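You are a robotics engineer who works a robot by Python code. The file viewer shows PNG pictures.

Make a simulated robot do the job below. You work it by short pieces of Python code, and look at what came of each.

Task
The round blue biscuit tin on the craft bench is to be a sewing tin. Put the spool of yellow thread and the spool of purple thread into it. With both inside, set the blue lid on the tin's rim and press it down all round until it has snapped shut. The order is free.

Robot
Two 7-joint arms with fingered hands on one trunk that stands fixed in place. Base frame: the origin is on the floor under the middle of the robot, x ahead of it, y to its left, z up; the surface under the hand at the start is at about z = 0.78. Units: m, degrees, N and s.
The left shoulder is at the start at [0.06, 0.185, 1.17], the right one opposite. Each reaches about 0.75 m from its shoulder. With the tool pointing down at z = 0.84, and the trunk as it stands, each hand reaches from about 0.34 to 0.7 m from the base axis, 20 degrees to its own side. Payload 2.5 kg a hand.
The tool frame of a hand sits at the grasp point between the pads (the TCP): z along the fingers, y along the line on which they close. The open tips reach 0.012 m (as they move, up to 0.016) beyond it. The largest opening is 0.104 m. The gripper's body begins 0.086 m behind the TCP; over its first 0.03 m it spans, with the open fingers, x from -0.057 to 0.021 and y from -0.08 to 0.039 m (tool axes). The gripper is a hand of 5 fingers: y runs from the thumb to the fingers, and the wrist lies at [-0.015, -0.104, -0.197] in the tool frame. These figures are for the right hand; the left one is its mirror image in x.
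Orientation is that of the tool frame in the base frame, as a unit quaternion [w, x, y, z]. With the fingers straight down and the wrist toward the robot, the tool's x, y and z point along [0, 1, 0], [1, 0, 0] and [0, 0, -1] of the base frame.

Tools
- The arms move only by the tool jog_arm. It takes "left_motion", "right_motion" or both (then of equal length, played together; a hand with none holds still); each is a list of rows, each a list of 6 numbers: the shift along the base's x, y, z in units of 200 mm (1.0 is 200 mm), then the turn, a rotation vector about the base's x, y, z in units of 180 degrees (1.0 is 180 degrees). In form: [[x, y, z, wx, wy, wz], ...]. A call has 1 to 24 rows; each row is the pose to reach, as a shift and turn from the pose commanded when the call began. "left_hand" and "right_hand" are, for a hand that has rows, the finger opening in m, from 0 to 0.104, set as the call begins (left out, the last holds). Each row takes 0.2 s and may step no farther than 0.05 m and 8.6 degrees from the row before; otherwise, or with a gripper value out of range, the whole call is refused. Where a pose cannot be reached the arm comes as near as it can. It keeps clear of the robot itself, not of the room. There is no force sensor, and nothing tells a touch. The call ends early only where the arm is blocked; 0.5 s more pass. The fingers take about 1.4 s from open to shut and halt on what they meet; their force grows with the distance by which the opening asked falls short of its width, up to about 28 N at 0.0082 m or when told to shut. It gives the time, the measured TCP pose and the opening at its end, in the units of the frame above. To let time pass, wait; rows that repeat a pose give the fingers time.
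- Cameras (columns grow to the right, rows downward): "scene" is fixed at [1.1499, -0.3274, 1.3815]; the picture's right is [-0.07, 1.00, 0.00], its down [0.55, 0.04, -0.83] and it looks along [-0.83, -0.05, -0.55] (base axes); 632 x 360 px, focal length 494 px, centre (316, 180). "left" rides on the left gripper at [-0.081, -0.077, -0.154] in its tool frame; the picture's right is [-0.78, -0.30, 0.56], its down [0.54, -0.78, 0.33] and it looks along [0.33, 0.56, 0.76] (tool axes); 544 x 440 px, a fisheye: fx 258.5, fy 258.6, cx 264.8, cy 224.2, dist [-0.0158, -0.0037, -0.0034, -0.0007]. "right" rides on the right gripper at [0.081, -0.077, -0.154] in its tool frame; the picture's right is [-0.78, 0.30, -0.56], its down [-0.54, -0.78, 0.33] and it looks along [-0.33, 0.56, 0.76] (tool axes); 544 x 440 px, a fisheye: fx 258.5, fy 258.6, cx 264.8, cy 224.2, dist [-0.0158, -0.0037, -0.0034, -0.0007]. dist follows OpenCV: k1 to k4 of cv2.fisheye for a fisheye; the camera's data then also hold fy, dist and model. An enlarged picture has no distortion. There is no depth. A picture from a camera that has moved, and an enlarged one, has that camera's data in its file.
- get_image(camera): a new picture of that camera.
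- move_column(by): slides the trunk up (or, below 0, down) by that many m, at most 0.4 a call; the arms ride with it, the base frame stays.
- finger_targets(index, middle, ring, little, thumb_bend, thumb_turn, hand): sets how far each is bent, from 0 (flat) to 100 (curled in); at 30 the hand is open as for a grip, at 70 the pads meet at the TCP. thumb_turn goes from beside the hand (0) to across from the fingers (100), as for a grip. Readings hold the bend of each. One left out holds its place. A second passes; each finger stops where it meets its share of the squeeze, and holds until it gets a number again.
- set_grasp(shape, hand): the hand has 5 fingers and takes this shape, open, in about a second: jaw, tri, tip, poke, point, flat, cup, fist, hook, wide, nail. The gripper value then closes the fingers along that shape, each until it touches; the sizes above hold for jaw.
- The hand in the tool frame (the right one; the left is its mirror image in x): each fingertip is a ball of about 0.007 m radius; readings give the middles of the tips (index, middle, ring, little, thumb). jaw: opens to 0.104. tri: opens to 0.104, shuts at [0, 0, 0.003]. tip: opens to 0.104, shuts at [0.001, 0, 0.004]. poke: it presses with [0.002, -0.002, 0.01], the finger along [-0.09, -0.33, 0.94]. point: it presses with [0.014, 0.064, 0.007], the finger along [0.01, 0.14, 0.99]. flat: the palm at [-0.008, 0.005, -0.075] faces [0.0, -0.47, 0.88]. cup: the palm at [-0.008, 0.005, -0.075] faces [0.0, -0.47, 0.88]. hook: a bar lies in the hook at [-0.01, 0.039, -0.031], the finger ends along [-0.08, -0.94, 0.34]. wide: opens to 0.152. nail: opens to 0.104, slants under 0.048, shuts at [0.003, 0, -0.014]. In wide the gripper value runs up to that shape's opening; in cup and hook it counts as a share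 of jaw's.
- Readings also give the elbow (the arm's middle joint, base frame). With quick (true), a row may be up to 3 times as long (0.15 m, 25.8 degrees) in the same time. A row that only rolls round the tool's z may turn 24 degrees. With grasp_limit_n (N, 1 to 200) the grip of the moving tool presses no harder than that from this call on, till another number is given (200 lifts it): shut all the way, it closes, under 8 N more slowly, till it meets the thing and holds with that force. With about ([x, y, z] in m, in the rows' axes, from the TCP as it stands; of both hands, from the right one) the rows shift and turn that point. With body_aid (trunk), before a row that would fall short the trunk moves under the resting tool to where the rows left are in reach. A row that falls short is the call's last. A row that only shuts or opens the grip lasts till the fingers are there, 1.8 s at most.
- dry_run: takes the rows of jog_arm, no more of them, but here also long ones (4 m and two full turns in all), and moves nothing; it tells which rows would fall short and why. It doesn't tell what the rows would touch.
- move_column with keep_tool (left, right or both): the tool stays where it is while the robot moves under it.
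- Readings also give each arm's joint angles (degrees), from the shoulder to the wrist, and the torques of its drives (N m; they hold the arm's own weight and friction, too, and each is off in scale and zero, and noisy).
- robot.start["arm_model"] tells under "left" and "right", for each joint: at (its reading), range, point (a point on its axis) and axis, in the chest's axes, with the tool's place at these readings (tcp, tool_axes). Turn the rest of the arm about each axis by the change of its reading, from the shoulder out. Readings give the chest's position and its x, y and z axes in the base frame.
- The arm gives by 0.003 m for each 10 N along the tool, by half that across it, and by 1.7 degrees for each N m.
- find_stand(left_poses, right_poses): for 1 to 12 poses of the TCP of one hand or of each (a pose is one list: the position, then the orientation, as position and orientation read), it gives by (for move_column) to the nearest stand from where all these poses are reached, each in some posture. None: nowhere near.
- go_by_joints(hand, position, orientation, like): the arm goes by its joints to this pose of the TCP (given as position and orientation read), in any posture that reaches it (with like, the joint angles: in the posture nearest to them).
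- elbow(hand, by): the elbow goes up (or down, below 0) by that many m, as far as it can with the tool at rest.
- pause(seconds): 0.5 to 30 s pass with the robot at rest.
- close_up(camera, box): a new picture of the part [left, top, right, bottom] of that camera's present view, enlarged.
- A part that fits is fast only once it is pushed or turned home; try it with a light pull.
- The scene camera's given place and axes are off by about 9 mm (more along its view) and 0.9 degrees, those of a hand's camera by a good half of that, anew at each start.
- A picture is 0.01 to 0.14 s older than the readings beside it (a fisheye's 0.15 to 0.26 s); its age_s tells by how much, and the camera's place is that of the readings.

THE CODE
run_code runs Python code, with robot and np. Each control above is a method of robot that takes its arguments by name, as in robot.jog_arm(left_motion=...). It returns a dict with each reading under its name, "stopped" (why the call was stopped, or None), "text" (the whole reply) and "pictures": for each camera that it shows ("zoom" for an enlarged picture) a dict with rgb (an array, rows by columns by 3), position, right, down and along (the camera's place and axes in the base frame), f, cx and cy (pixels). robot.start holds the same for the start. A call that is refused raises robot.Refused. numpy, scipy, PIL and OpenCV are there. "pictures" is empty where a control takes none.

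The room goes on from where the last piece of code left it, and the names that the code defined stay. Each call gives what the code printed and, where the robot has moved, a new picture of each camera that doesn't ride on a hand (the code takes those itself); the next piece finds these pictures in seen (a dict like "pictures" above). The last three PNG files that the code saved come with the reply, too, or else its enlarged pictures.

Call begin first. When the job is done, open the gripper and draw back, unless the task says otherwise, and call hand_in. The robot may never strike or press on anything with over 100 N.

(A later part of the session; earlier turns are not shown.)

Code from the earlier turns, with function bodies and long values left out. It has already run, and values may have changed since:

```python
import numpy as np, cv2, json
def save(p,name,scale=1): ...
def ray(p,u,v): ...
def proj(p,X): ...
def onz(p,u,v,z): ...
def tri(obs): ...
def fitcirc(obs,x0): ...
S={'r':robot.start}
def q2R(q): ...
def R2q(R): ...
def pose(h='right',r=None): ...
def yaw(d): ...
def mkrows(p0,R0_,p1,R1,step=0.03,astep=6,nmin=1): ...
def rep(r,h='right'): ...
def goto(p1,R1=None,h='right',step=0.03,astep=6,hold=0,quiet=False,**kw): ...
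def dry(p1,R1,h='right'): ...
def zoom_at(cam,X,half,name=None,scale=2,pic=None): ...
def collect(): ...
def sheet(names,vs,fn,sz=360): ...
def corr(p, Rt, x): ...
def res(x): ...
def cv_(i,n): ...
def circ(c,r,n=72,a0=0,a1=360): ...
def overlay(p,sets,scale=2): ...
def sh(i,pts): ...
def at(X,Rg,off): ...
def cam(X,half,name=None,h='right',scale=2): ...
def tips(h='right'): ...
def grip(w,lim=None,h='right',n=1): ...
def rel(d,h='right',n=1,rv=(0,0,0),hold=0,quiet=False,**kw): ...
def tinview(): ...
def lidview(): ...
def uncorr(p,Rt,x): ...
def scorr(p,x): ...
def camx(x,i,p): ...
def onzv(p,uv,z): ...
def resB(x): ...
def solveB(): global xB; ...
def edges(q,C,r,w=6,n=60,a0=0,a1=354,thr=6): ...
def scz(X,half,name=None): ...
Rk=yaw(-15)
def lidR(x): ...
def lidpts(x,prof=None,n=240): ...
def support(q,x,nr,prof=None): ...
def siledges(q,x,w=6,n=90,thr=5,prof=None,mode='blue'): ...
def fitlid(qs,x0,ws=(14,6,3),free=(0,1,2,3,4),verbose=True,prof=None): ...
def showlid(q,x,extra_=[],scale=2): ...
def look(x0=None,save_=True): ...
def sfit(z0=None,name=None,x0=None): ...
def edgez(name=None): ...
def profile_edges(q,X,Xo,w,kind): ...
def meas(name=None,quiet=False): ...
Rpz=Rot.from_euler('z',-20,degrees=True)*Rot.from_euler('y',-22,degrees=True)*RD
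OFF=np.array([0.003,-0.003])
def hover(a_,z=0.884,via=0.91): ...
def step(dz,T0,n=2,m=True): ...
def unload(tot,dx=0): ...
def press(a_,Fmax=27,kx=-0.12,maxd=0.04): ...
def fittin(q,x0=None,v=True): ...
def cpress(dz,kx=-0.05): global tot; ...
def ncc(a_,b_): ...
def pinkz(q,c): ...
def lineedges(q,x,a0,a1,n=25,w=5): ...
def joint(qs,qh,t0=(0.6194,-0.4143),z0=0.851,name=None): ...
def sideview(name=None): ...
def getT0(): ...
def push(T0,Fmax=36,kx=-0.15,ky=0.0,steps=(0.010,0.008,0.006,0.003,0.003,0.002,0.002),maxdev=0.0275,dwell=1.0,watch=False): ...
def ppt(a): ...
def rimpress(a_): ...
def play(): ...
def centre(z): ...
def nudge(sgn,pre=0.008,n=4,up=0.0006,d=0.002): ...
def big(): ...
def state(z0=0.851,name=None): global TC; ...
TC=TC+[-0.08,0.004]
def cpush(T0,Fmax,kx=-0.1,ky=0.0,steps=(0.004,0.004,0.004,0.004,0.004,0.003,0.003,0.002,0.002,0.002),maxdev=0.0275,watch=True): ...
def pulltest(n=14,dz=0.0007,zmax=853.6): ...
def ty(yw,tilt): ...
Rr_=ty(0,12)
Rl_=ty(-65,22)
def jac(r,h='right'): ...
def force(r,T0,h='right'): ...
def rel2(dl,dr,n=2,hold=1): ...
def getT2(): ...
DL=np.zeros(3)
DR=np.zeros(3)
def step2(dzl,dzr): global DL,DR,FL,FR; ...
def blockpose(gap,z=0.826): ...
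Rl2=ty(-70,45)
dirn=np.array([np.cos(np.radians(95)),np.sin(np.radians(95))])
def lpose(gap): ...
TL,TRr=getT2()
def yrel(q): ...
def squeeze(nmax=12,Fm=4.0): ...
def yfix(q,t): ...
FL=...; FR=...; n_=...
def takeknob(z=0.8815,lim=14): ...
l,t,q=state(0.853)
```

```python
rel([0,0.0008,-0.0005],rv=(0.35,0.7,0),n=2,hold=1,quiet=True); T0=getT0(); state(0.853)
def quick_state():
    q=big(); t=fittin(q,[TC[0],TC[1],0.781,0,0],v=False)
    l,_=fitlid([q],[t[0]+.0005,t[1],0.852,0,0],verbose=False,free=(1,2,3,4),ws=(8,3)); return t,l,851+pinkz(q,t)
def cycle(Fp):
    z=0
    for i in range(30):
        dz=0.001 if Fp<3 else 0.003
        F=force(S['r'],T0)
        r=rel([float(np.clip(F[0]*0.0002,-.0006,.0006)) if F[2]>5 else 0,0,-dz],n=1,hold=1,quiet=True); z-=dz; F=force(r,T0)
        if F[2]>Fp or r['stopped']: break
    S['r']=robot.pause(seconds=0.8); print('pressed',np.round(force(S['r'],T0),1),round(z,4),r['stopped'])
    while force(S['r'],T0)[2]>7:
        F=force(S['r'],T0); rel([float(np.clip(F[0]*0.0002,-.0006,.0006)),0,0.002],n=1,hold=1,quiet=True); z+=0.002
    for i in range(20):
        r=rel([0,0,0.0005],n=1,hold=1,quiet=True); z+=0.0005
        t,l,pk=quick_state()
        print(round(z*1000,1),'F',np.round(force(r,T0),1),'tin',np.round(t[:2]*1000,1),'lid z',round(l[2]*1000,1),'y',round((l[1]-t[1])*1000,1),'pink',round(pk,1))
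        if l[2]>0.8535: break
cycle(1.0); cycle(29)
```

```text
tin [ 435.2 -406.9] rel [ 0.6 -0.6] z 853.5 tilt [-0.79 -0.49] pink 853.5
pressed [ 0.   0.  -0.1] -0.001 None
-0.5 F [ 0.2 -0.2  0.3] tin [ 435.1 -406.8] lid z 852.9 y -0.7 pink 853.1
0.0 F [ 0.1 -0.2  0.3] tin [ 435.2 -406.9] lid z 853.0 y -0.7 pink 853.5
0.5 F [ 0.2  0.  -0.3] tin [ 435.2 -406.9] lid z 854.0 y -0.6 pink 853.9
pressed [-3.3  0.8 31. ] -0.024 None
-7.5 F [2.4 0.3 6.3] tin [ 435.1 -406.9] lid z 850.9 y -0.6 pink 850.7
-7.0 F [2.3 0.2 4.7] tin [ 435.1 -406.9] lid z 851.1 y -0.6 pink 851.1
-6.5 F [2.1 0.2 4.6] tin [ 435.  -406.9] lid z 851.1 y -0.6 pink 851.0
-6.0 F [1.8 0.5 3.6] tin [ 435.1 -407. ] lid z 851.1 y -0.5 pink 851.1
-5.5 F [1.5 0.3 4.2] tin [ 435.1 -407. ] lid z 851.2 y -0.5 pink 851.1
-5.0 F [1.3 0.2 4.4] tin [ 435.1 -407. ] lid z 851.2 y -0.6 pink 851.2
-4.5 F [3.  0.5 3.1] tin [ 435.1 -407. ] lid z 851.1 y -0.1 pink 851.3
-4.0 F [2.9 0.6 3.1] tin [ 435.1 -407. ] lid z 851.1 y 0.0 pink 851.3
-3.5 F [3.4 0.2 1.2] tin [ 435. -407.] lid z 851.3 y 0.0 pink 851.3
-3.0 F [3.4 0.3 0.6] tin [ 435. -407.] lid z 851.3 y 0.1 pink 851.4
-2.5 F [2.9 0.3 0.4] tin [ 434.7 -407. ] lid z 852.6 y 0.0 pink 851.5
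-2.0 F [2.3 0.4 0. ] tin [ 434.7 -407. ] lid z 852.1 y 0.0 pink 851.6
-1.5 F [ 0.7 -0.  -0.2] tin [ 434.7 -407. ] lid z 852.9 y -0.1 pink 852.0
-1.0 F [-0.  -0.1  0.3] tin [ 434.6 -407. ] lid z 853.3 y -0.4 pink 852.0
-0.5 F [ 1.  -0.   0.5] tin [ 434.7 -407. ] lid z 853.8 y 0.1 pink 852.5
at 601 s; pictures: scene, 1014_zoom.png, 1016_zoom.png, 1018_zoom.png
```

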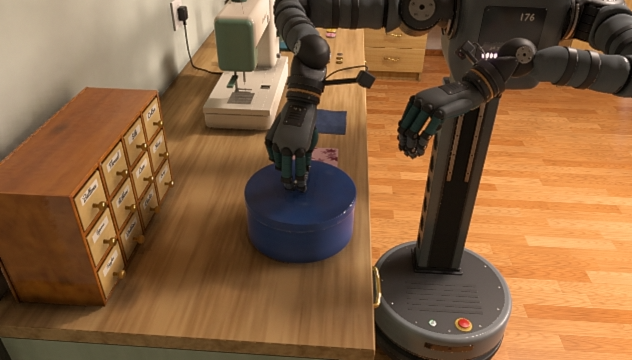

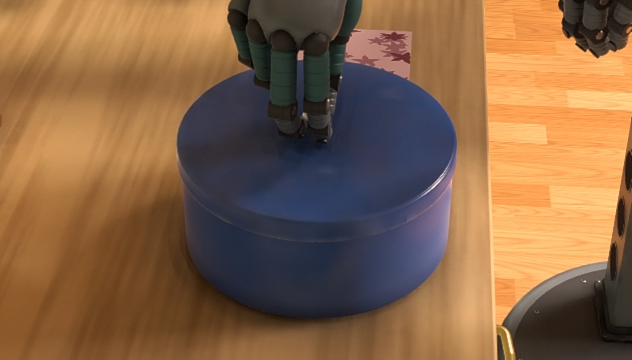

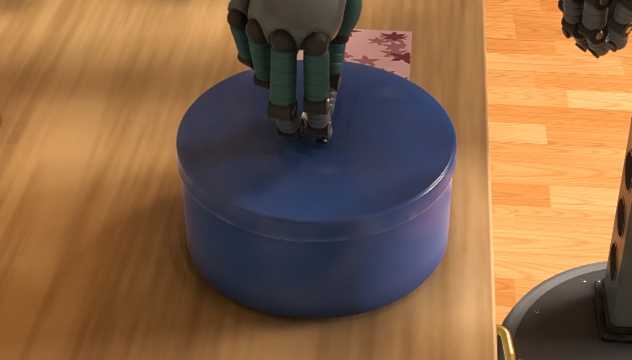

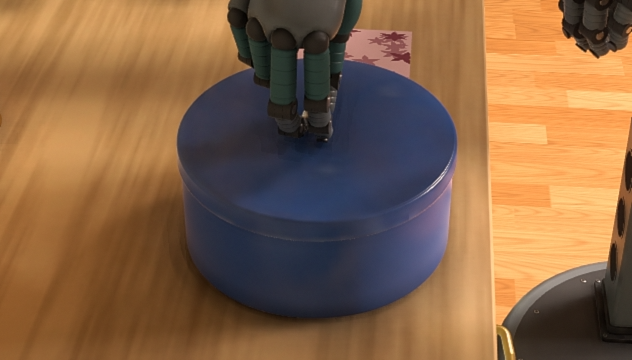

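```python
state(0.853)
rel([0.0005,0.0002,-0.0012],n=1,hold=1,quiet=True); state(0.852)
grip(0.028); grip(0.04); l,t,q=state(); print(yfix(q,t))
rel([0,0,0.02],n=3,quiet=True); rel([0,0,0.03],n=2,quiet=True)
r=robot.set_grasp(shape='jaw',hand='right'); S['r']=r; grip(0.0,20); grip(0.0,20,h='left')
def twohand(aL=112,FLm=27.5,FRm=35.5):
    global TL,TRr,DL,DR,FL,FR
    e=np.array([np.cos(np.radians(aL)),np.sin(np.radians(aL))])
    PR=np.r_[TC-0.058*e,0.925]+[-0.002,0.003,0]; PL=np.r_[TC+0.076*e,0.925]+[-0.004,0.002,0]
    goto(PR,Rr_,step=0.02,quiet=True); goto(PL,Rl_,h='left',step=0.02,hold=1)
    zl=tips('left')[:,2].min()-0.007; zr=tips('right')[:,2].min()-0.007
    r=rel2([0,0,0.872-zl],[0,0,0.872-zr],n=6); TL,TRr=getT2()
    z0l=pose('left')[0][2]; z0r=pose()[0][2]
    DL=np.zeros(3);DR=np.zeros(3);FL=np.zeros(3);FR=np.zeros(3)
    for i in range(16):
        devl=pose('left')[0][2]-z0l-DL[2]; devr=pose()[0][2]-z0r-DR[2]
        a_=0.004 if devl<0.019 else (0.0015 if devl<0.0245 and FL[2]<FLm else 0)
        b_=0.004 if (FR[2]<min(27,FL[2]*1.3+4) and devr<0.02) else (0.0015 if FR[2]<min(FRm,FL[2]*1.3+4) and devr<0.026 else 0)
        if a_==0 and b_==0: break
        dl=np.r_[np.clip(FL[:2]*0.00025,-.001,.001),-a_]; dr=np.r_[np.clip(FR[:2]*0.00025,-.001,.001),-b_]
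        r=rel2(dl,dr,n=2); DL+=dl; DR+=dr; FL=force(r,TL,'left'); FR=force(r,TRr)
        print(np.round([devl,devr],3),np.round(FL,1),np.round(FR,1),r['stopped'])
        if r['stopped']: rel2([0,0,0.04],[0,0,0.04],n=6); return
    S['r']=robot.pause(seconds=1.5); print('hold',np.round(force(S['r'],TL,'left'),1),np.round(force(S['r'],TRr),1)); state()
    rel2(-DL,-DR,n=12); rel2([0,0,0.04],[0,0,0.04],n=4)
twohand()
goto([0.41,-0.22,0.96],Rl_,h='left',step=0.02)
l,t,q=state(name='m.png'); print(yfix(q,t))
```

```text
tin [ 434.7 -407. ] rel [0.9 0. ] z 854.0 tilt [-0.5   0.81] pink 852.4
   tin [ 434.6 -407. ] rel [ 0.9 -0.4] z 853.0 tilt [-0.72  0.59] pink 851.6
t 603.0 stop None right p [ 0.4348 -0.4075  0.8819] rv [  0.3   0.7 -15. ] gap 0.0286 J [27.3, 90.0, -28.0, 108.4, 67.6, -59.6, 39.6] T [5.32, 7.21, 4.9, -0.24, -0.36, 0.54, 0.02] elb [0.0828, -0.4565, 1.0841]
[[0.0092, 0.0207, 0.004], [-0.0084, 0.0214, 0.0046], [-0.025, -0.0067, -0.0573], [-0.0365, -0.0077, -0.0638], [0.0004, -0.0213, 0.0035]] [59.0, 59.0, 96.0, 97.0, 59.0, 100.0]
t 603.7 stop None right p [ 0.4347 -0.4075  0.8818] rv [  0.3   0.7 -15. ] gap 0.0399 J [27.3, 90.0, -28.0, 108.4, 67.6, -59.6, 39.7] T [5.4, 7.6, 4.91, -0.17, -0.36, 0.53, 0.02] elb [0.0828, -0.4565, 1.0841]
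[[0.0087, 0.0269, 0.0042], [-0.0076, 0.0268, 0.0041], [-0.0257, -0.0066, -0.0564], [-0.036, -0.0081, -0.0615], [0.0002, -0.0287, 0.0024]] [55.0, 55.0, 95.0, 96.0, 54.0, 100.0]
   tin [ 434.6 -407. ] rel [ 1.9 -0.2] z 851.6 tilt [-0.19  0.07] pink 851.3
[-0.01 -0.35]
t 610.5 stop None right p [ 0.4342 -0.4075  0.9321] rv [  0.4   0.7 -15. ] gap 0.0 J [33.5, 88.2, -22.3, 107.7, 71.7, -70.6, 35.3] T [5.51, 7.05, 4.91, -0.25, -0.33, 0.57, 0.03] elb [0.0845, -0.4537, 1.0841]
[[0.0059, 0.0028, 0.0041], [-0.0107, 0.002, 0.0035], [-0.027, 0.0039, -0.0005], [-0.0433, 0.0059, -0.0126], [-0.0002, -0.0056, 0.0024]] [70.0, 71.0, 71.0, 71.0, 71.0, 100.0]
t 611.4 stop None left p [ 0.4093 -0.2206  0.9498] rv [-12.4 -19.3 -64.5] gap 0.0001 J [84.1, 6.5, -82.0, 97.3, -125.0, 45.8, -144.6] T [9.09, -0.46, 3.67, 0.33, -0.47, -0.59, -0.02] elb [0.3282, 0.1957, 1.0614]
[[-0.008, 0.0031, 0.0038], [0.0114, 0.0017, 0.0027], [0.027, 0.0042, -0.0002], [0.0427, 0.0061, -0.0118], [-0.0004, -0.0032, 0.0024]] [70.0, 71.0, 71.0, 71.0, 70.0, 100.0]
t 614.8 stop None left p [ 0.4031 -0.3336  0.9248] rv [-12.4 -19.8 -64. ] gap 0.0001 J [87.9, -17.7, -91.1, 70.2, -126.2, 36.9, -139.2] T [8.26, 0.21, 3.33, 0.18, -0.53, -0.6, -0.02] elb [0.3075, 0.0824, 1.0772]
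[0. 0.] [-0.4  1.1  0.9] [-0.1  0.5  2.3] None
[-0. -0.] [0.5 1.  3.6] [-0.3  1.   8. ] None
[0.001 0.004] [ 0.9 -0.1  7.7] [-1.4  1.2 13.6] None
[0.004 0.008] [ 1.3  2.6 12.6] [-2.7 -0.6 18.5] None
[0.009 0.012] [ 2.7 -0.6 15.4] [ 0.5 -1.4 22. ] None
[0.013 0.016] [ 3.4 -0.2 19.4] [-1.5 -1.6 26.6] None
[0.017 0.019] [ 4.4 -1.3 23.8] [-1.2 -0.7 31.5] None
[0.02  0.023] [ 2.3  1.7 25.5] [-1.3 -1.5 32.6] None
[0.022 0.025] [ 3.1  0.4 27.7] [-5.5 -0.5 37.4] None
hold [ 3.5 -1.1 26.9] [-3.2 -1.5 35.5]
   tin [ 434.7 -407. ] rel [159.   -3.1] z 947.2 tilt [7.2  0.43] pink 851.3
t 632.3 stop None left p [ 0.4082 -0.2181  0.9606] rv [-12.4 -19.8 -64.1] gap 0.0001 J [91.9, 7.3, -87.0, 98.2, -122.5, 41.8, -138.8] T [9.35, -0.13, 3.64, -0.24, -0.41, -0.53, -0.08] elb [0.3299, 0.1986, 1.0928]
   tin [ 434.6 -407.1] rel [ 1.7 -0.2] z 851.6 tilt [-0.13 -0.01] pink 851.3
[-0.03 -0.31]
at 632 s; pictures: scene, m.png
```

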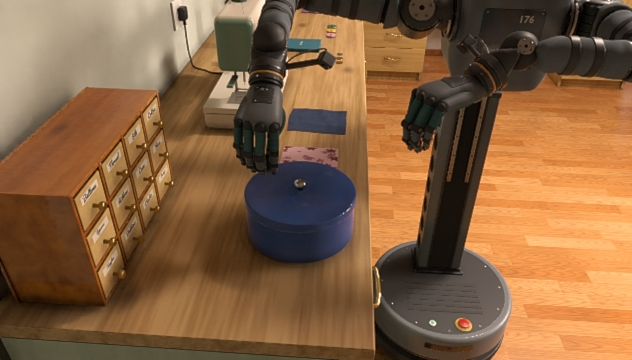

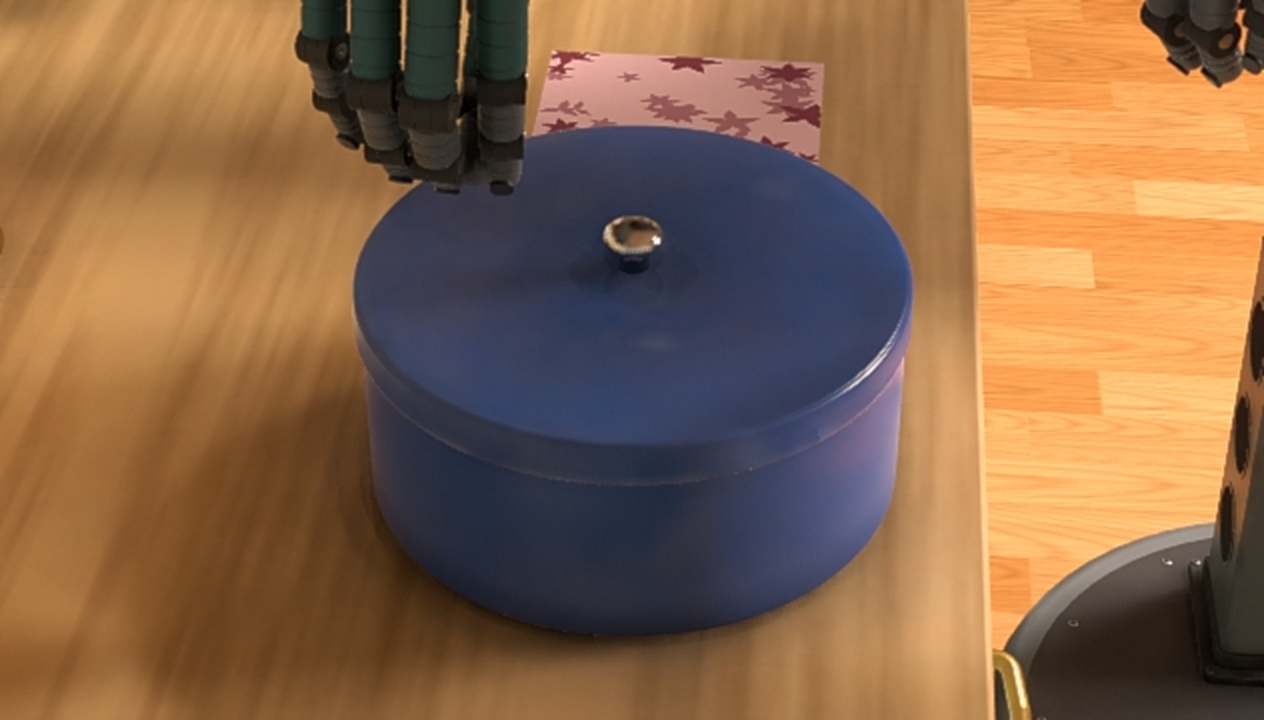

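```python
T0=takeknob(z=0.8795,lim=12)
z=0
for i in range(16):
    r=rel([0,0,0.0005],n=1,hold=1,quiet=True); z+=0.0005
    t,l,pk=quick_state()
    print(round(z*1000,1),'F',np.round(force(r,T0),1),'tin',np.round(t[:2]*1000,1),'lid z',round(l[2]*1000,1),'y',round((l[1]-t[1])*1000,1),'pink',round(pk,1))
    if l[2]>0.8535 or abs(t[0]-TC[0])>0.003: break
state(0.853,'m.png');
```

```text
[ 0.4333 -0.4086  0.8791]
   tin [ 434.6 -407.1] rel [ 1.4 -0.2] z 851.4 tilt [-0.19  0.01] pink 851.3
grip 0.0252 [-2.1  0.7  1.4]
[-3.3 -0.2  3.9]
   tin [ 434.5 -407. ] rel [ 0.9 -0.2] z 851.3 tilt [-0.23 -0.2 ] pink 851.3
0.5 F [-2.1  0.2  0.9] tin [ 434.6 -407. ] lid z 851.1 y -0.3 pink 851.3
1.0 F [-1.8  0.2  0.6] tin [ 434.7 -407. ] lid z 851.2 y -0.3 pink 851.4
1.5 F [-2.4  0.1 -0.5] tin [ 434.6 -407.1] lid z 851.1 y -0.3 pink 851.3
2.0 F [-1.5 -0.1 -2. ] tin [ 434.6 -407. ] lid z 851.0 y -0.4 pink 851.3
2.5 F [-2.3 -0.1 -3.6] tin [ 434.7 -407. ] lid z 851.2 y -0.3 pink 851.3
3.0 F [-0.4 -0.4 -3.1] tin [ 434.7 -407.1] lid z 852.9 y -0.3 pink 853.4
3.5 F [-0.6 -0.1 -2.5] tin [ 434.6 -407.1] lid z 853.0 y -0.4 pink 853.5
4.0 F [-0.1  0.3 -3.5] tin [ 434.6 -407.1] lid z 853.8 y -0.4 pink 854.6
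   tin [ 434.5 -407. ] rel [ 1.5 -0.4] z 854.2 tilt [-0.84 -0.49] pink 854.4
at 646 s; pictures: scene, m.png
```

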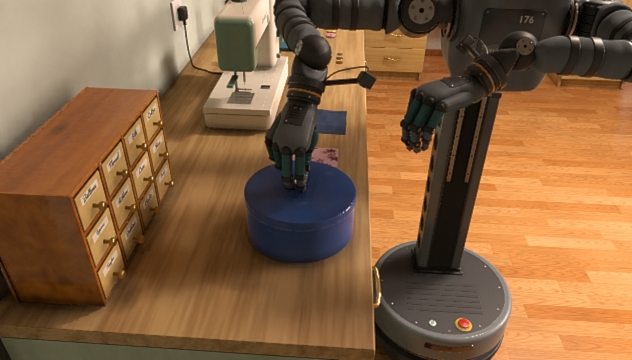

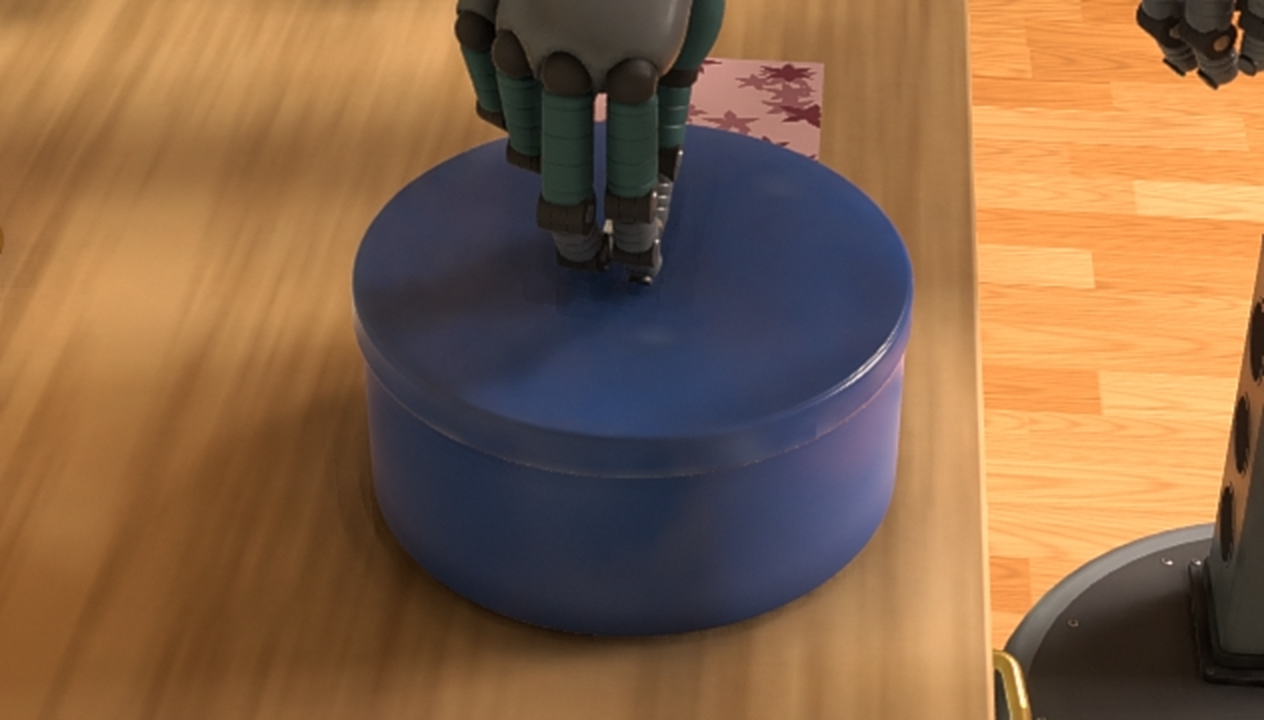

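```python
def finepull(n=16):
    z=0; out=[]
    for i in range(n):
        r=rel([0,0,0.0005],n=1,hold=1,quiet=True); z+=0.0005
        t,l,pk=quick_state()
        print(round(z*1000,1),'F',np.round(force(r,T0),1),'tcp',r['right_position'][2],'tin',np.round(t[:2]*1000,1),'lid z',round(l[2]*1000,1),'y',round((l[1]-t[1])*1000,1),'pink',round(pk,1))
        if l[2]>0.8535 or abs(t[0]-TC[0])>0.003: break
def laydown():
    l,t,q=state(0.853)
    rel([0,0.0003-(l[1]-t[1]),0],rv=(float(-0.2-np.degrees(l[3])),float(-0.2-np.degrees(l[4])),0),n=2,hold=1,quiet=True)
    for i in range(10):
        t,l,pk=quick_state()
        if l[2]<0.8517: break
        rel([0,0,-0.0005 if l[2]<0.853 else -0.001],n=1,hold=1,quiet=True)
    print('laid',round(l[2]*1000,1),round(pk,1),S['r']['right_position'])
    r=robot.jog_arm(right_motion=[[0]*6],right_hand=0.026); r=robot.jog_arm(right_motion=[[0]*6],right_hand=0.04); S['r']=r; state()
    rel([0,0,0.02],n=3,quiet=True); rel([0,0,0.03],n=2,quiet=True)
laydown()
T0=takeknob(z=0.8795,lim=12); finepull()
```

```text
tin [ 434.6 -407.1] rel [ 1.3 -0.3] z 854.1 tilt [-0.82 -0.46] pink 854.6
laid 851.1 851.7 [0.4342, -0.4079, 0.8811]
   tin [ 434.6 -407.1] rel [1.3 0.7] z 851.4 tilt [-0.11  0.04] pink 851.3
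[ 0.4351 -0.4076  0.8807]
   tin [ 434.6 -407.1] rel [1.1 0.7] z 851.3 tilt [-0.21 -0.04] pink 851.4
grip 0.0216 [ 0.1 -0.4  0.1]
[-0.7 -0.4  1.5]
   tin [ 434.6 -407.1] rel [0.3 0.6] z 851.0 tilt [-0.21 -0.12] pink 851.3
0.5 F [-0.4  0.3 -0.8] tcp 0.8806 tin [ 434.6 -407.1] lid z 851.1 y 0.7 pink 851.3
1.0 F [-1.5  0.6 -0.3] tcp 0.8807 tin [ 434.6 -407. ] lid z 851.1 y 0.6 pink 851.3
1.5 F [-0.9  0.1 -3. ] tcp 0.8807 tin [ 435.1 -407.9] lid z 851.2 y 0.6 pink 851.3
2.0 F [ 0.  -0.4 -0.6] tcp 0.8817 tin [ 435.1 -407.9] lid z 852.5 y 0.6 pink 851.9
2.5 F [ 0.4 -0.2 -0.7] tcp 0.8816 tin [ 435.2 -408. ] lid z 852.4 y 0.6 pink 852.0
3.0 F [ 0.5  0.  -2. ] tcp 0.8837 tin [ 435.2 -407.9] lid z 853.2 y 0.3 pink 852.3
3.5 F [ 0.1 -0.8 -1.2] tcp 0.8833 tin [ 435.2 -407.9] lid z 854.3 y 0.2 pink 853.4
at 664 s; pictures: scene, 1115_zoom.png, 1117_zoom.png, 1119_zoom.png
```

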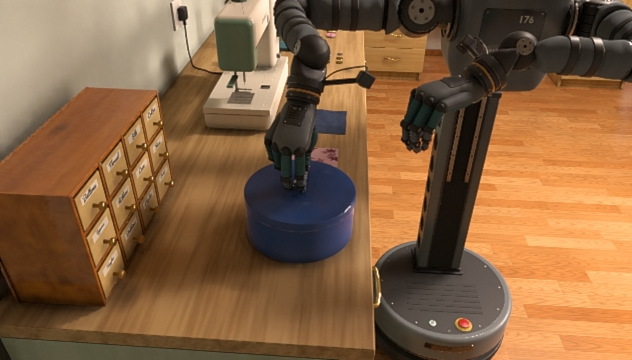

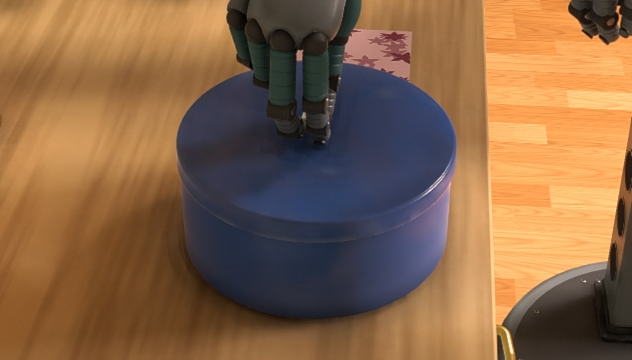

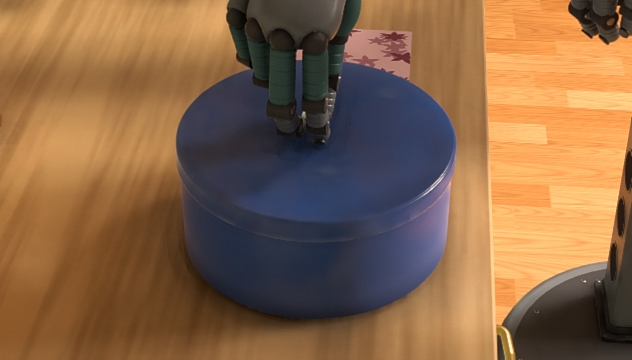

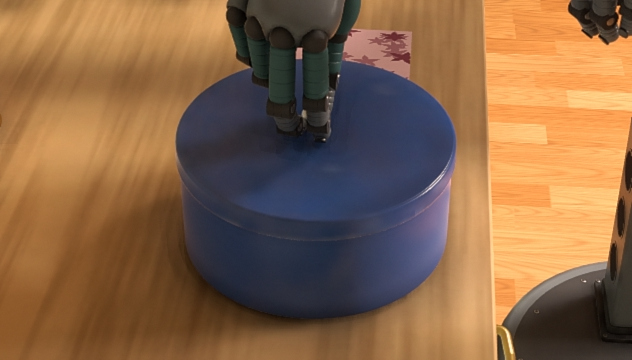

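```python
laydown()
l,t,q=state(); print(yfix(q,t))
r=robot.set_grasp(shape='jaw',hand='right'); S['r']=r; grip(0.0,20)
twohand()
goto([0.41,-0.20,0.97],Rl_,h='left',step=0.02)
l,t,q=state(name='m.png'); print(yfix(q,t))
```

```text
tin [ 435.2 -407.9] rel [0.8 0.1] z 854.4 tilt [-0.87  0.29] pink 853.4
laid 850.9 850.8 [0.4357, -0.4081, 0.8803]
   tin [ 435.2 -407.9] rel [1.9 0.9] z 851.6 tilt [-0.15 -0.26] pink 850.8
   tin [ 435.2 -407.9] rel [1.6 0.9] z 851.3 tilt [-0.16 -0.11] pink 850.7
[0.5  0.91]
t 677.1 stop None right p [ 0.4348 -0.4077  0.9297] rv [  0.7  -0.2 -15. ] gap 0.0001 J [29.7, 89.2, -19.0, 107.8, 72.2, -69.0, 35.4] T [5.3, 7.39, 4.88, -0.39, -0.34, 0.59, 0.02] elb [0.0789, -0.4566, 1.0792]
[[0.0062, 0.0035, 0.0042], [-0.0114, 0.003, 0.0037], [-0.027, 0.0043, -0.0002], [-0.0424, 0.0048, -0.0122], [0.0006, -0.0068, 0.0029]] [70.0, 71.0, 71.0, 71.0, 70.0, 100.0]
t 680.6 stop None left p [ 0.4025 -0.3362  0.9239] rv [-12.4 -19.6 -64.1] gap 0.0001 J [88.1, -18.1, -90.6, 69.8, -125.9, 37.2, -139.5] T [8.2, 0.19, 3.36, 0.29, -0.53, -0.6, -0.01] elb [0.308, 0.0831, 1.0713]
[0. 0.] [-0.4  0.9  0.8] [1.  0.7 2.7] None
[0.001 0.001] [0.  1.8 4.8] [-0.8  1.1  9.2] None
[0.002 0.005] [1.1 1.5 9.6] [-1.2  1.5 14.1] None
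[0.005 0.009] [ 3.2 -1.6 11.3] [ 0.3 -0.5 17.4] None
[0.01  0.013] [ 3.6 -0.6 16.6] [ 0.2 -0.5 21.7] None
[0.014 0.017] [ 3.6  1.5 21.7] [-1.4 -0.9 27.1] None
[0.018 0.021] [ 3.1  2.1 26.4] [-1.2 -1.8 28.9] None
[0.022 0.023] [ 2.8 -0.4 26.2] [-3.1  0.1 32.3] None
[0.023 0.024] [ 2.5 -0.5 27.5] [ 0.5 -0.5 31.8] None
[0.025 0.026] [ 1.5 -0.6 26.9] [ 0.2 -0.2 33.2] None
hold [ 1.5 -0.6 26.7] [ 0.3 -0.3 33. ]
   tin [ 435.3 -407.9] rel [-0.3  0.8] z 851.2 tilt [-0.44 -0.99] pink 850.7
t 698.9 stop None left p [ 0.4106 -0.1992  0.9721] rv [-12.6 -19.5 -64.2] gap 0.0001 J [92.3, 11.5, -85.6, 101.0, -119.1, 42.2, -141.7] T [9.28, -0.1, 3.4, -0.37, -0.38, -0.54, -0.09] elb [0.3278, 0.219, 1.0961]
   tin [ 435.1 -407.9] rel [1.9 0.9] z 851.5 tilt [-0.1  -0.28] pink 850.7
[0.63 0.89]
at 699 s; pictures: scene, m.png
```

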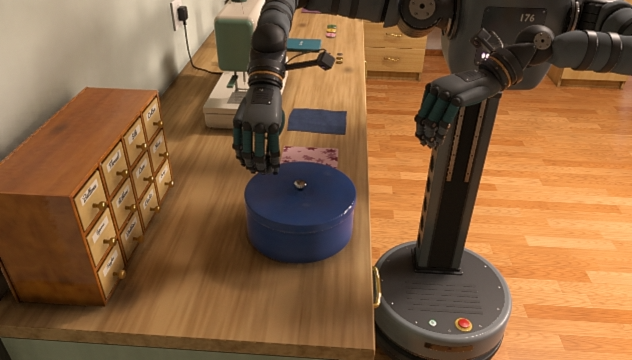

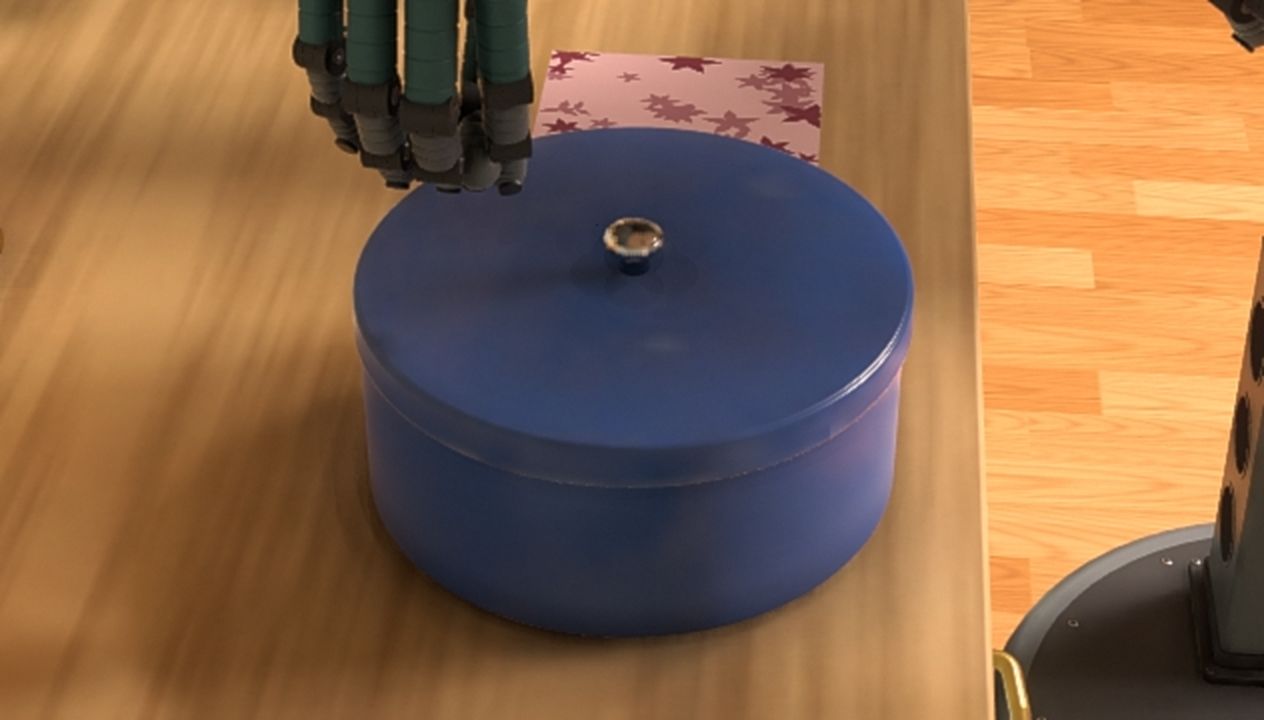

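```python
goto([0.418,-0.067,1.03],yaw(0),h='left',step=0.025,left_hand=0.104)
Rpz_far=Rpz
Rpz=ty(-15,10)
def ppt(a): return TC+0.083*np.array([np.cos(np.radians(a)),np.sin(np.radians(a))])
def rimpress(a_,Fmax=33):
    c0=pose()[0]; p=np.r_[ppt(a_)-OFF,0.885]
    if c0[2]<0.903: goto([c0[0],c0[1],0.908],Rpz,step=0.012,quiet=True)
    goto([p[0],p[1],0.908],Rpz,step=0.02,quiet=True); goto(p,Rpz,step=0.01,hold=1,quiet=True); T0=getT0()
    z0=pose()[0][2]; d=np.zeros(3); F=np.zeros(3)
    for i in range(14):
        dev=pose()[0][2]-z0-d[2]
        if F[2]>Fmax or dev>0.0255: break
        dz=0.008 if F[2]<8 else (0.004 if F[2]<26 and dev<0.02 else 0.0015)
        dd=np.r_[np.clip(F[:2]*0.0003,-.001,.001)+([-0.06*dz,0] if F[2]>3 else [0,0]),-dz]
        r=rel(dd,n=max(1,int(dz/0.003)),hold=1,quiet=True); d+=dd; F=force(r,T0)
        if r['stopped']: print('stopped',r['stopped']); rel([0,0,0.012],n=3,quiet=True); return r
        if np.hypot(F[0],F[1])>max(9,0.35*F[2]): print('side force'); break
    S['r']=robot.pause(seconds=0.8); print('angle',a_,np.round(F,1),np.round(force(S['r'],T0),1),end='')
    rel(-d,n=7,quiet=True); state(); return r
for a_ in (315,270,225,180,135,90,45,0):
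    r=rimpress(a_)
    if r['stopped']: break
rel([0,0,0.04],n=3,quiet=True); state(name='m.png');
```

```text
t 701.8 stop None left p [ 0.4175 -0.0667  1.0305] rv [0.2 0.  0. ] gap 0.0961 J [113.2, 8.2, -82.2, 98.9, -102.9, 97.6, -91.1] T [8.02, 2.52, 2.69, -1.28, -0.9, -0.01, -0.08] elb [0.3075, 0.206, 1.1916]
angle 315 [ 1.5 -0.8 30.9] [ 1.  -0.5 31. ]   tin [ 435.1 -408. ] rel [0.7 1. ] z 851.0 tilt [-0.31 -0.37] pink 850.8
angle 270 [ 0.6  3.4 33.5] [ 0.8  2.9 32.7]   tin [ 437.4 -406.8] rel [1.2 0.8] z 851.4 tilt [-0.22 -0.41] pink 850.7
angle 225 [ 1.7 -2.2 33.6] [ 0.7 -1.8 34. ]   tin [ 437.5 -406.7] rel [1.3 0.8] z 851.3 tilt [-0.09 -0.38] pink 850.8
angle 180 [-1.8 -0.1 35.6] [-0.2 -0.5 34.1]   tin [ 437.6 -406.4] rel [1.7 1. ] z 851.3 tilt [-0.06 -0.09] pink 850.7
angle 135 [-0.4  0.1 33.8] [ 0.4 -0.  32.7]   tin [ 437.5 -406.2] rel [1.3 0.8] z 851.4 tilt [-0.23 -0.42] pink 850.7
angle 90 [-0.8  0.  33.6] [ 0.1  0.  32.7]   tin [ 437.4 -406.2] rel [1.  0.9] z 851.2 tilt [-0.1  -0.36] pink 850.7
angle 45 [ 0.4 -0.7 33.3] [ 1.1 -0.7 32.7]   tin [ 437.3 -406.2] rel [0.2 0.9] z 850.7 tilt [-0.3  -0.35] pink 850.7
angle 0 [ 1.2 -1.  33.3] [ 1.1 -0.7 33.4]   tin [ 437.2 -406.2] rel [1.3 0.8] z 851.2 tilt [-0.1  -0.34] pink 850.7
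   tin [ 437.3 -406.2] rel [1.6 0.9] z 851.3 tilt [-0.11 -0.21] pink 850.7
at 808 s; pictures: scene, m.png
```

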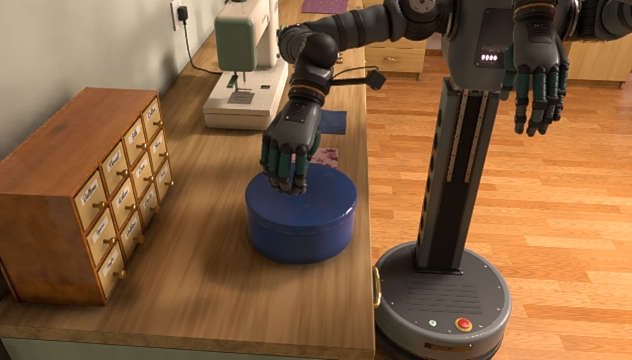

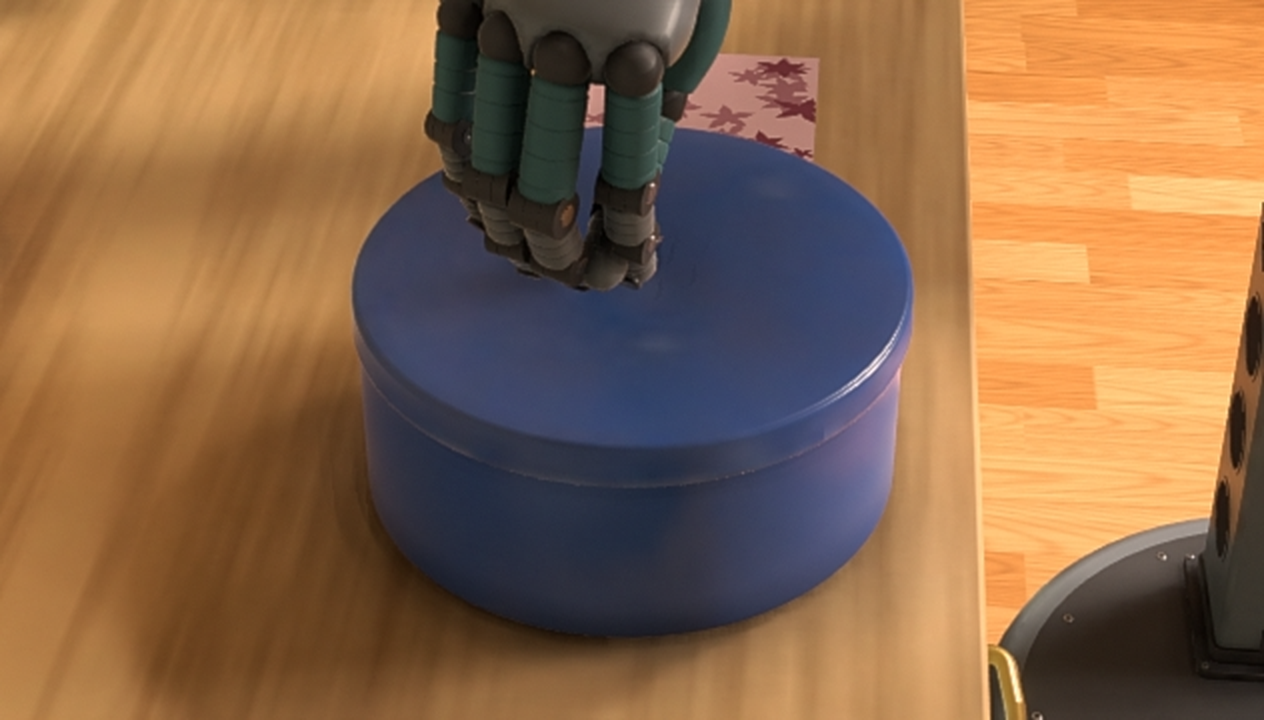

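```python
r=robot.set_grasp(shape='jaw',hand='right'); S['r']=r
goto([TC[0],TC[1]+0.003,0.925],Rk,right_hand=0.04,step=0.015,hold=4,quiet=True)
goto([TC[0],TC[1]+0.003,0.886],Rk,step=0.01,hold=1); T0=getT0()
for i in range(5):
    r=rel([0,0,-0.002 if i else -0.006],n=2,hold=1,quiet=True); F=force(r,T0); print(r['right_position'],np.round(F,1))
    if F[2]>5: break
state()
for dx in (0.015,0.045):
    p0=pose()[0]; r=rel([dx,-0.04*dx,0],n=int(dx/0.003),hold=1); TC=TC+(pose()[0]-p0)[:2]; l,t,q=state(name='m.png')
    if r['stopped']: break
```

```text
t 814.3 stop None right p [ 0.4376 -0.4025  0.8852] rv [  0.1   0.4 -15. ] gap 0.0393 J [38.5, 88.5, -36.7, 108.7, 66.7, -62.4, 39.8] T [5.13, 6.8, 4.78, 0.14, -0.45, 0.64, 0.07] elb [0.086, -0.4559, 1.0779]
[0.4376, -0.4021, 0.8813] [-1.3  0.3  2. ]
[0.4382, -0.402, 0.8809] [-0.   0.7  3.1]
[0.4381, -0.4021, 0.8807] [-0.1  0.3  6.6]
   tin [ 437.3 -406.2] rel [1.2 0.8] z 851.1 tilt [-0.17 -0.23] pink 850.7
t 820.9 stop None right p [ 0.4518 -0.4026  0.881 ] rv [  0.1   0.2 -15.1] gap 0.0358 J [39.7, 83.6, -36.3, 105.0, 64.3, -64.4, 37.9] T [3.94, 4.69, 3.13, -0.09, -0.35, 0.66, 0.03] elb [0.0978, -0.4514, 1.0589]
   tin [ 437.7 -406.2] rel [1.7 0.8] z 851.3 tilt [-0.13 -0.19] pink 850.7
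t 826.2 stop None right p [ 0.4962 -0.4042  0.8801] rv [  0.    0.5 -15. ] gap 0.0402 J [47.6, 70.6, -36.5, 93.1, 59.1, -71.2, 30.6] T [6.34, 3.39, 3.44, 0.26, -0.54, 1.09, 0.07] elb [0.1447, -0.434, 1.0257]
   tin [ 476.3 -407.6] rel [1.1 0.9] z 851.2 tilt [-0.14 -0.4 ] pink 850.7
at 826 s; pictures: scene, m.png
```

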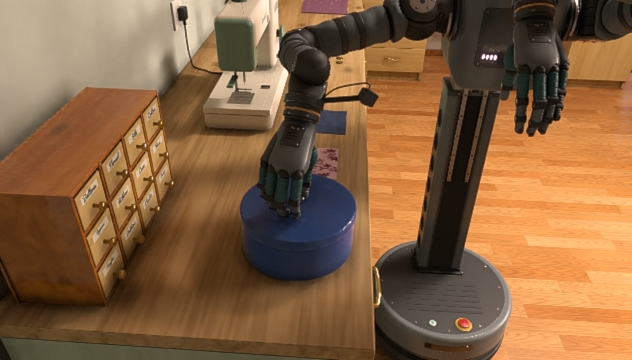

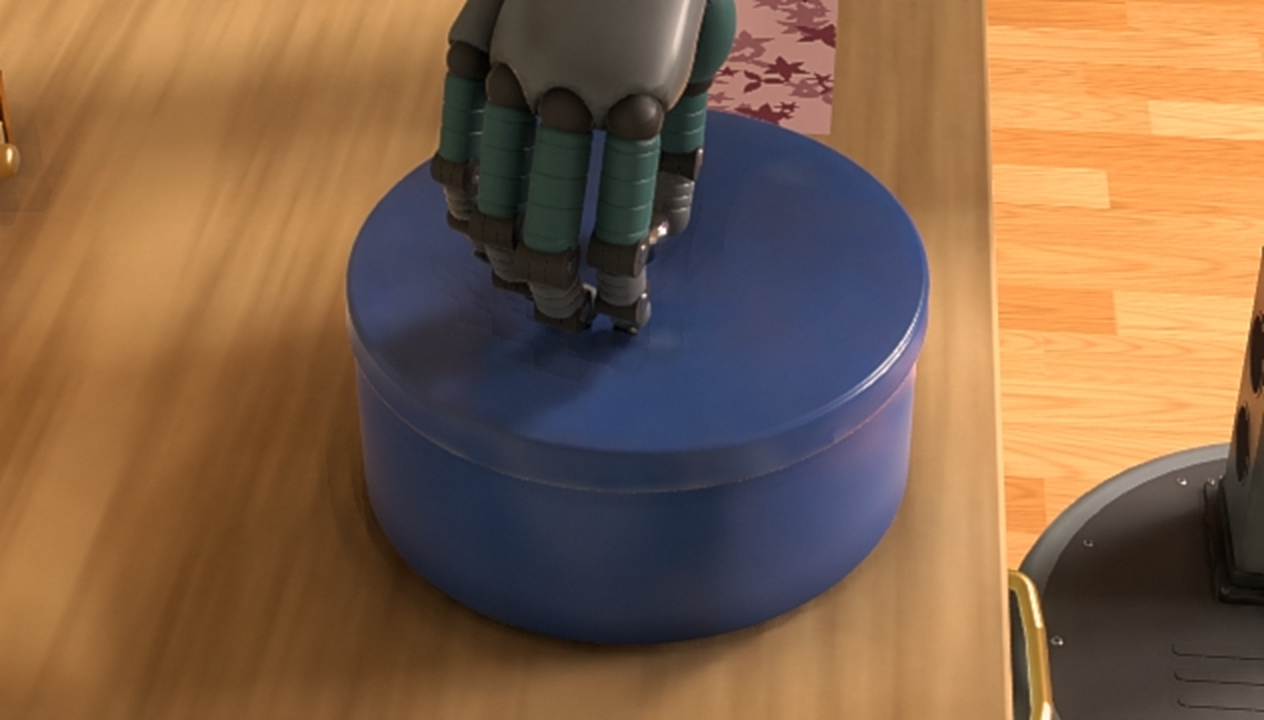

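```python
print(tips()[4],TC)
rel([-0.008,0,0.002],n=3,quiet=True)
goal=np.array([0.597,-0.412])
for i in range(6):
    th=tips()[4]; dy=TC[1]+0.0008-th[1]
    rel([0,float(np.clip(dy,-0.012,0.012)),0],n=3,hold=1,quiet=True)
    th=tips()[4]; gap=TC[0]-0.0145-th[0]; dx=min(0.03,goal[0]-TC[0])
    if dx<0.002: break
    r=rel([dx+max(gap,0),(goal[1]-TC[1])*dx/(goal[0]-TC[0])*0.5,0],n=int((dx+max(gap,0))/0.003)+1,hold=1,quiet=True)
    TC=TC+[dx,0]; print(np.round(tips()[4],4),np.round(force(r,T0),1)[:2],r['stopped'],end=''); state(name='m.png')
    if r['stopped']: break
```

```text
[ 0.46360734 -0.39705218  0.87628199] [ 0.47628585 -0.40758691]
[ 0.4855 -0.4086  0.8765] [-5.4 -1. ] None   tin [ 497.4 -417.1] rel [0.3 1. ] z 850.9 tilt [-0.32 -0.44] pink 850.7
[ 0.5169 -0.4173  0.8782] [-4.1 -2.5] None   tin [ 529.2 -424.9] rel [-0.3  1. ] z 850.5 tilt [-0.36 -0.41] pink 850.8
[ 0.5445 -0.4189  0.8769] [-5.7 -2.8] None   tin [ 558.2 -428.3] rel [0.  0.9] z 850.9 tilt [-0.22 -0.48] pink 850.9
[ 0.5764 -0.4228  0.8776] [-4.8 -4.5] None   tin [ 589.1 -430.6] rel [-0.4  0.9] z 850.6 tilt [-0.32 -0.47] pink 851.0
[ 0.5817 -0.4219  0.8779] [-3.8 -5.3] None   tin [ 596.3 -430.9] rel [0.7 1.1] z 851.0 tilt [-0.31 -0.02] pink 851.0
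at 857 s; pictures: scene, m.png
```

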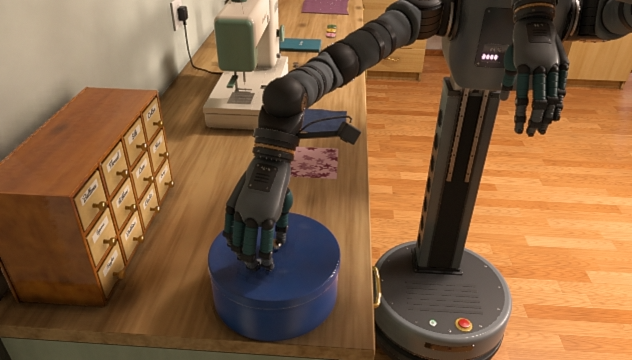

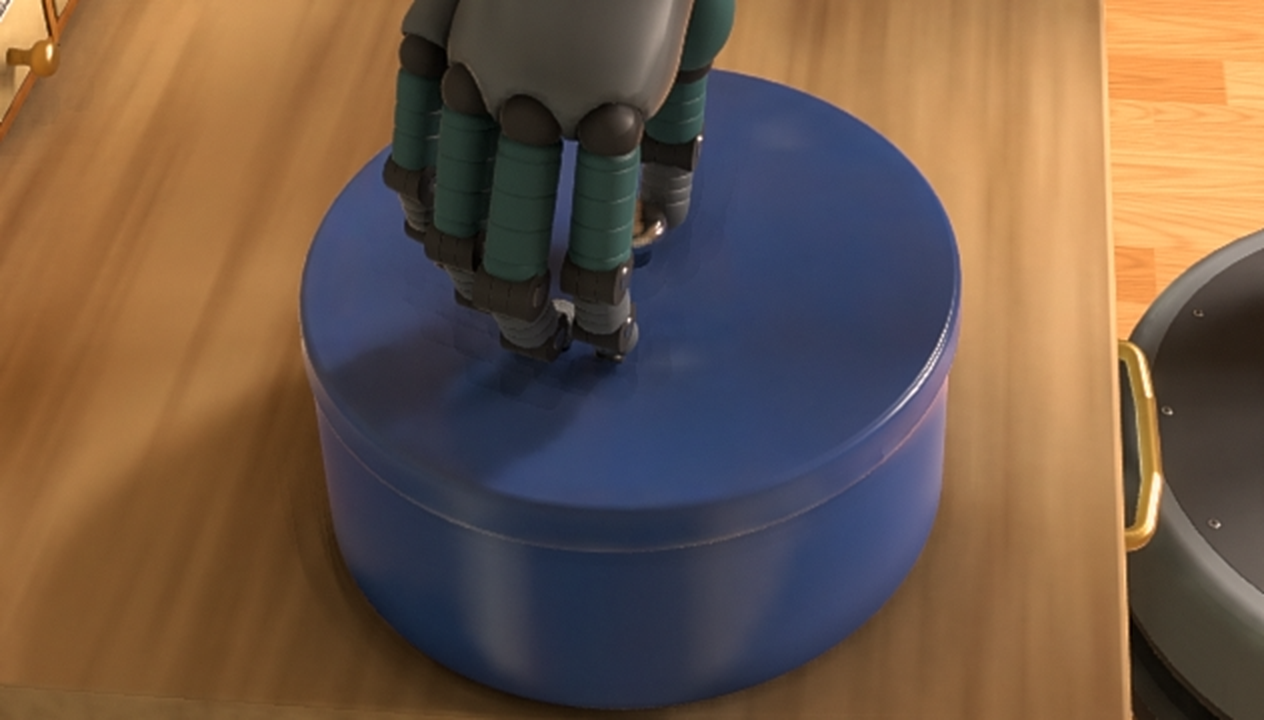

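```python
rel([-0.008,0,0],n=2,quiet=True); rel([0,0,0.03],n=4,quiet=True)
goto([TC[0],TC[1]+0.003,0.91],Rk,step=0.012,hold=1,quiet=True)
goto([TC[0],TC[1]+0.003,0.887],Rk,step=0.01,hold=1); T0=getT0()
r=push(T0,Fmax=33,kx=-0.17,steps=(0.010,0.008,0.006,0.004,0.002,0.002,0.0015))
rel([0,0,0.035],n=3,quiet=True)
grip(0.0,20)
Rpz=Rpz_far
for a_ in (270,315,0,45):
    r=rimpress(a_,30)
    if r['stopped']: break
```

```text
t 863.6 stop None right p [ 0.5976 -0.4273  0.8856] rv [  0.   -0.2 -15.1] gap 0.0376 J [67.3, 48.2, -40.1, 55.4, 51.1, -69.6, 11.1] T [10.24, 2.7, 3.35, 2.44, -0.17, 0.8, 0.07] elb [0.2387, -0.3757, 1.023]
   0.01 [0.5964, -0.4263, 0.8802] dev 0.0046 [-0.8  0.6  6. ] None
   0.018 [0.5965, -0.4269, 0.8799] dev 0.0123 [-1.7  0.2 17.4] None
   0.024 [0.5959, -0.4252, 0.8807] dev 0.0191 [-2.3 -0.8 25.8] None
   0.028 [0.5955, -0.4259, 0.8806] dev 0.023 [-2.7 -1.  31.4] None
   0.03 [0.595, -0.4264, 0.8814] dev 0.0258 [-2.2 -2.4 34.7] None
  hold [-1.5 -2.8 33.7]
   tin [ 598.6 -431.4] rel [0.9 1.1] z 851.2 tilt [-0.16 -0.18] pink 851.2
t 878.6 stop None right p [ 0.5959 -0.4279  0.9212] rv [ -0.2  -0.1 -15. ] gap 0.0 J [73.2, 48.3, -42.3, 54.8, 52.0, -73.7, 10.6] T [10.66, 2.06, 3.16, 2.14, -0.09, 0.69, 0.03] elb [0.2495, -0.3787, 1.043]
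[[0.0065, 0.006, 0.0039], [-0.0106, 0.0029, 0.0044], [-0.0273, 0.004, 0.0013], [-0.0422, 0.0056, -0.0121], [-0.0002, -0.0029, 0.002]] [70.0, 71.0, 71.0, 71.0, 70.0, 100.0]
angle 270 [-0.7  0.2 27.6] [ 0.7  0.7 27.3]   tin [ 603.1 -427.3] rel [1.  1.1] z 851.2 tilt [-0.19 -0.04] pink 851.2
angle 315 [ 1.  -0.7 26.1] [-0.2  0.2 26.9]   tin [ 606.3 -424.2] rel [-2.9  1.2] z 848.1 tilt [-0.6   0.13] pink 851.2
angle 0 [-0.2 -1.3 28.7] [-0.1 -1.3 28.8]   tin [ 606.3 -424.2] rel [2.2 1.2] z 852.0 tilt [-0.    0.02] pink 851.2
angle 45 [-0.1 -1.  30.4] [ 0.6 -1.1 30.2]   tin [ 606.3 -424.2] rel [0.1 1. ] z 850.9 tilt [-0.21 -0.4 ] pink 851.1
at 936 s; pictures: scene, 1373_zoom.png, 1390_zoom.png, 1407_zoom.png
```

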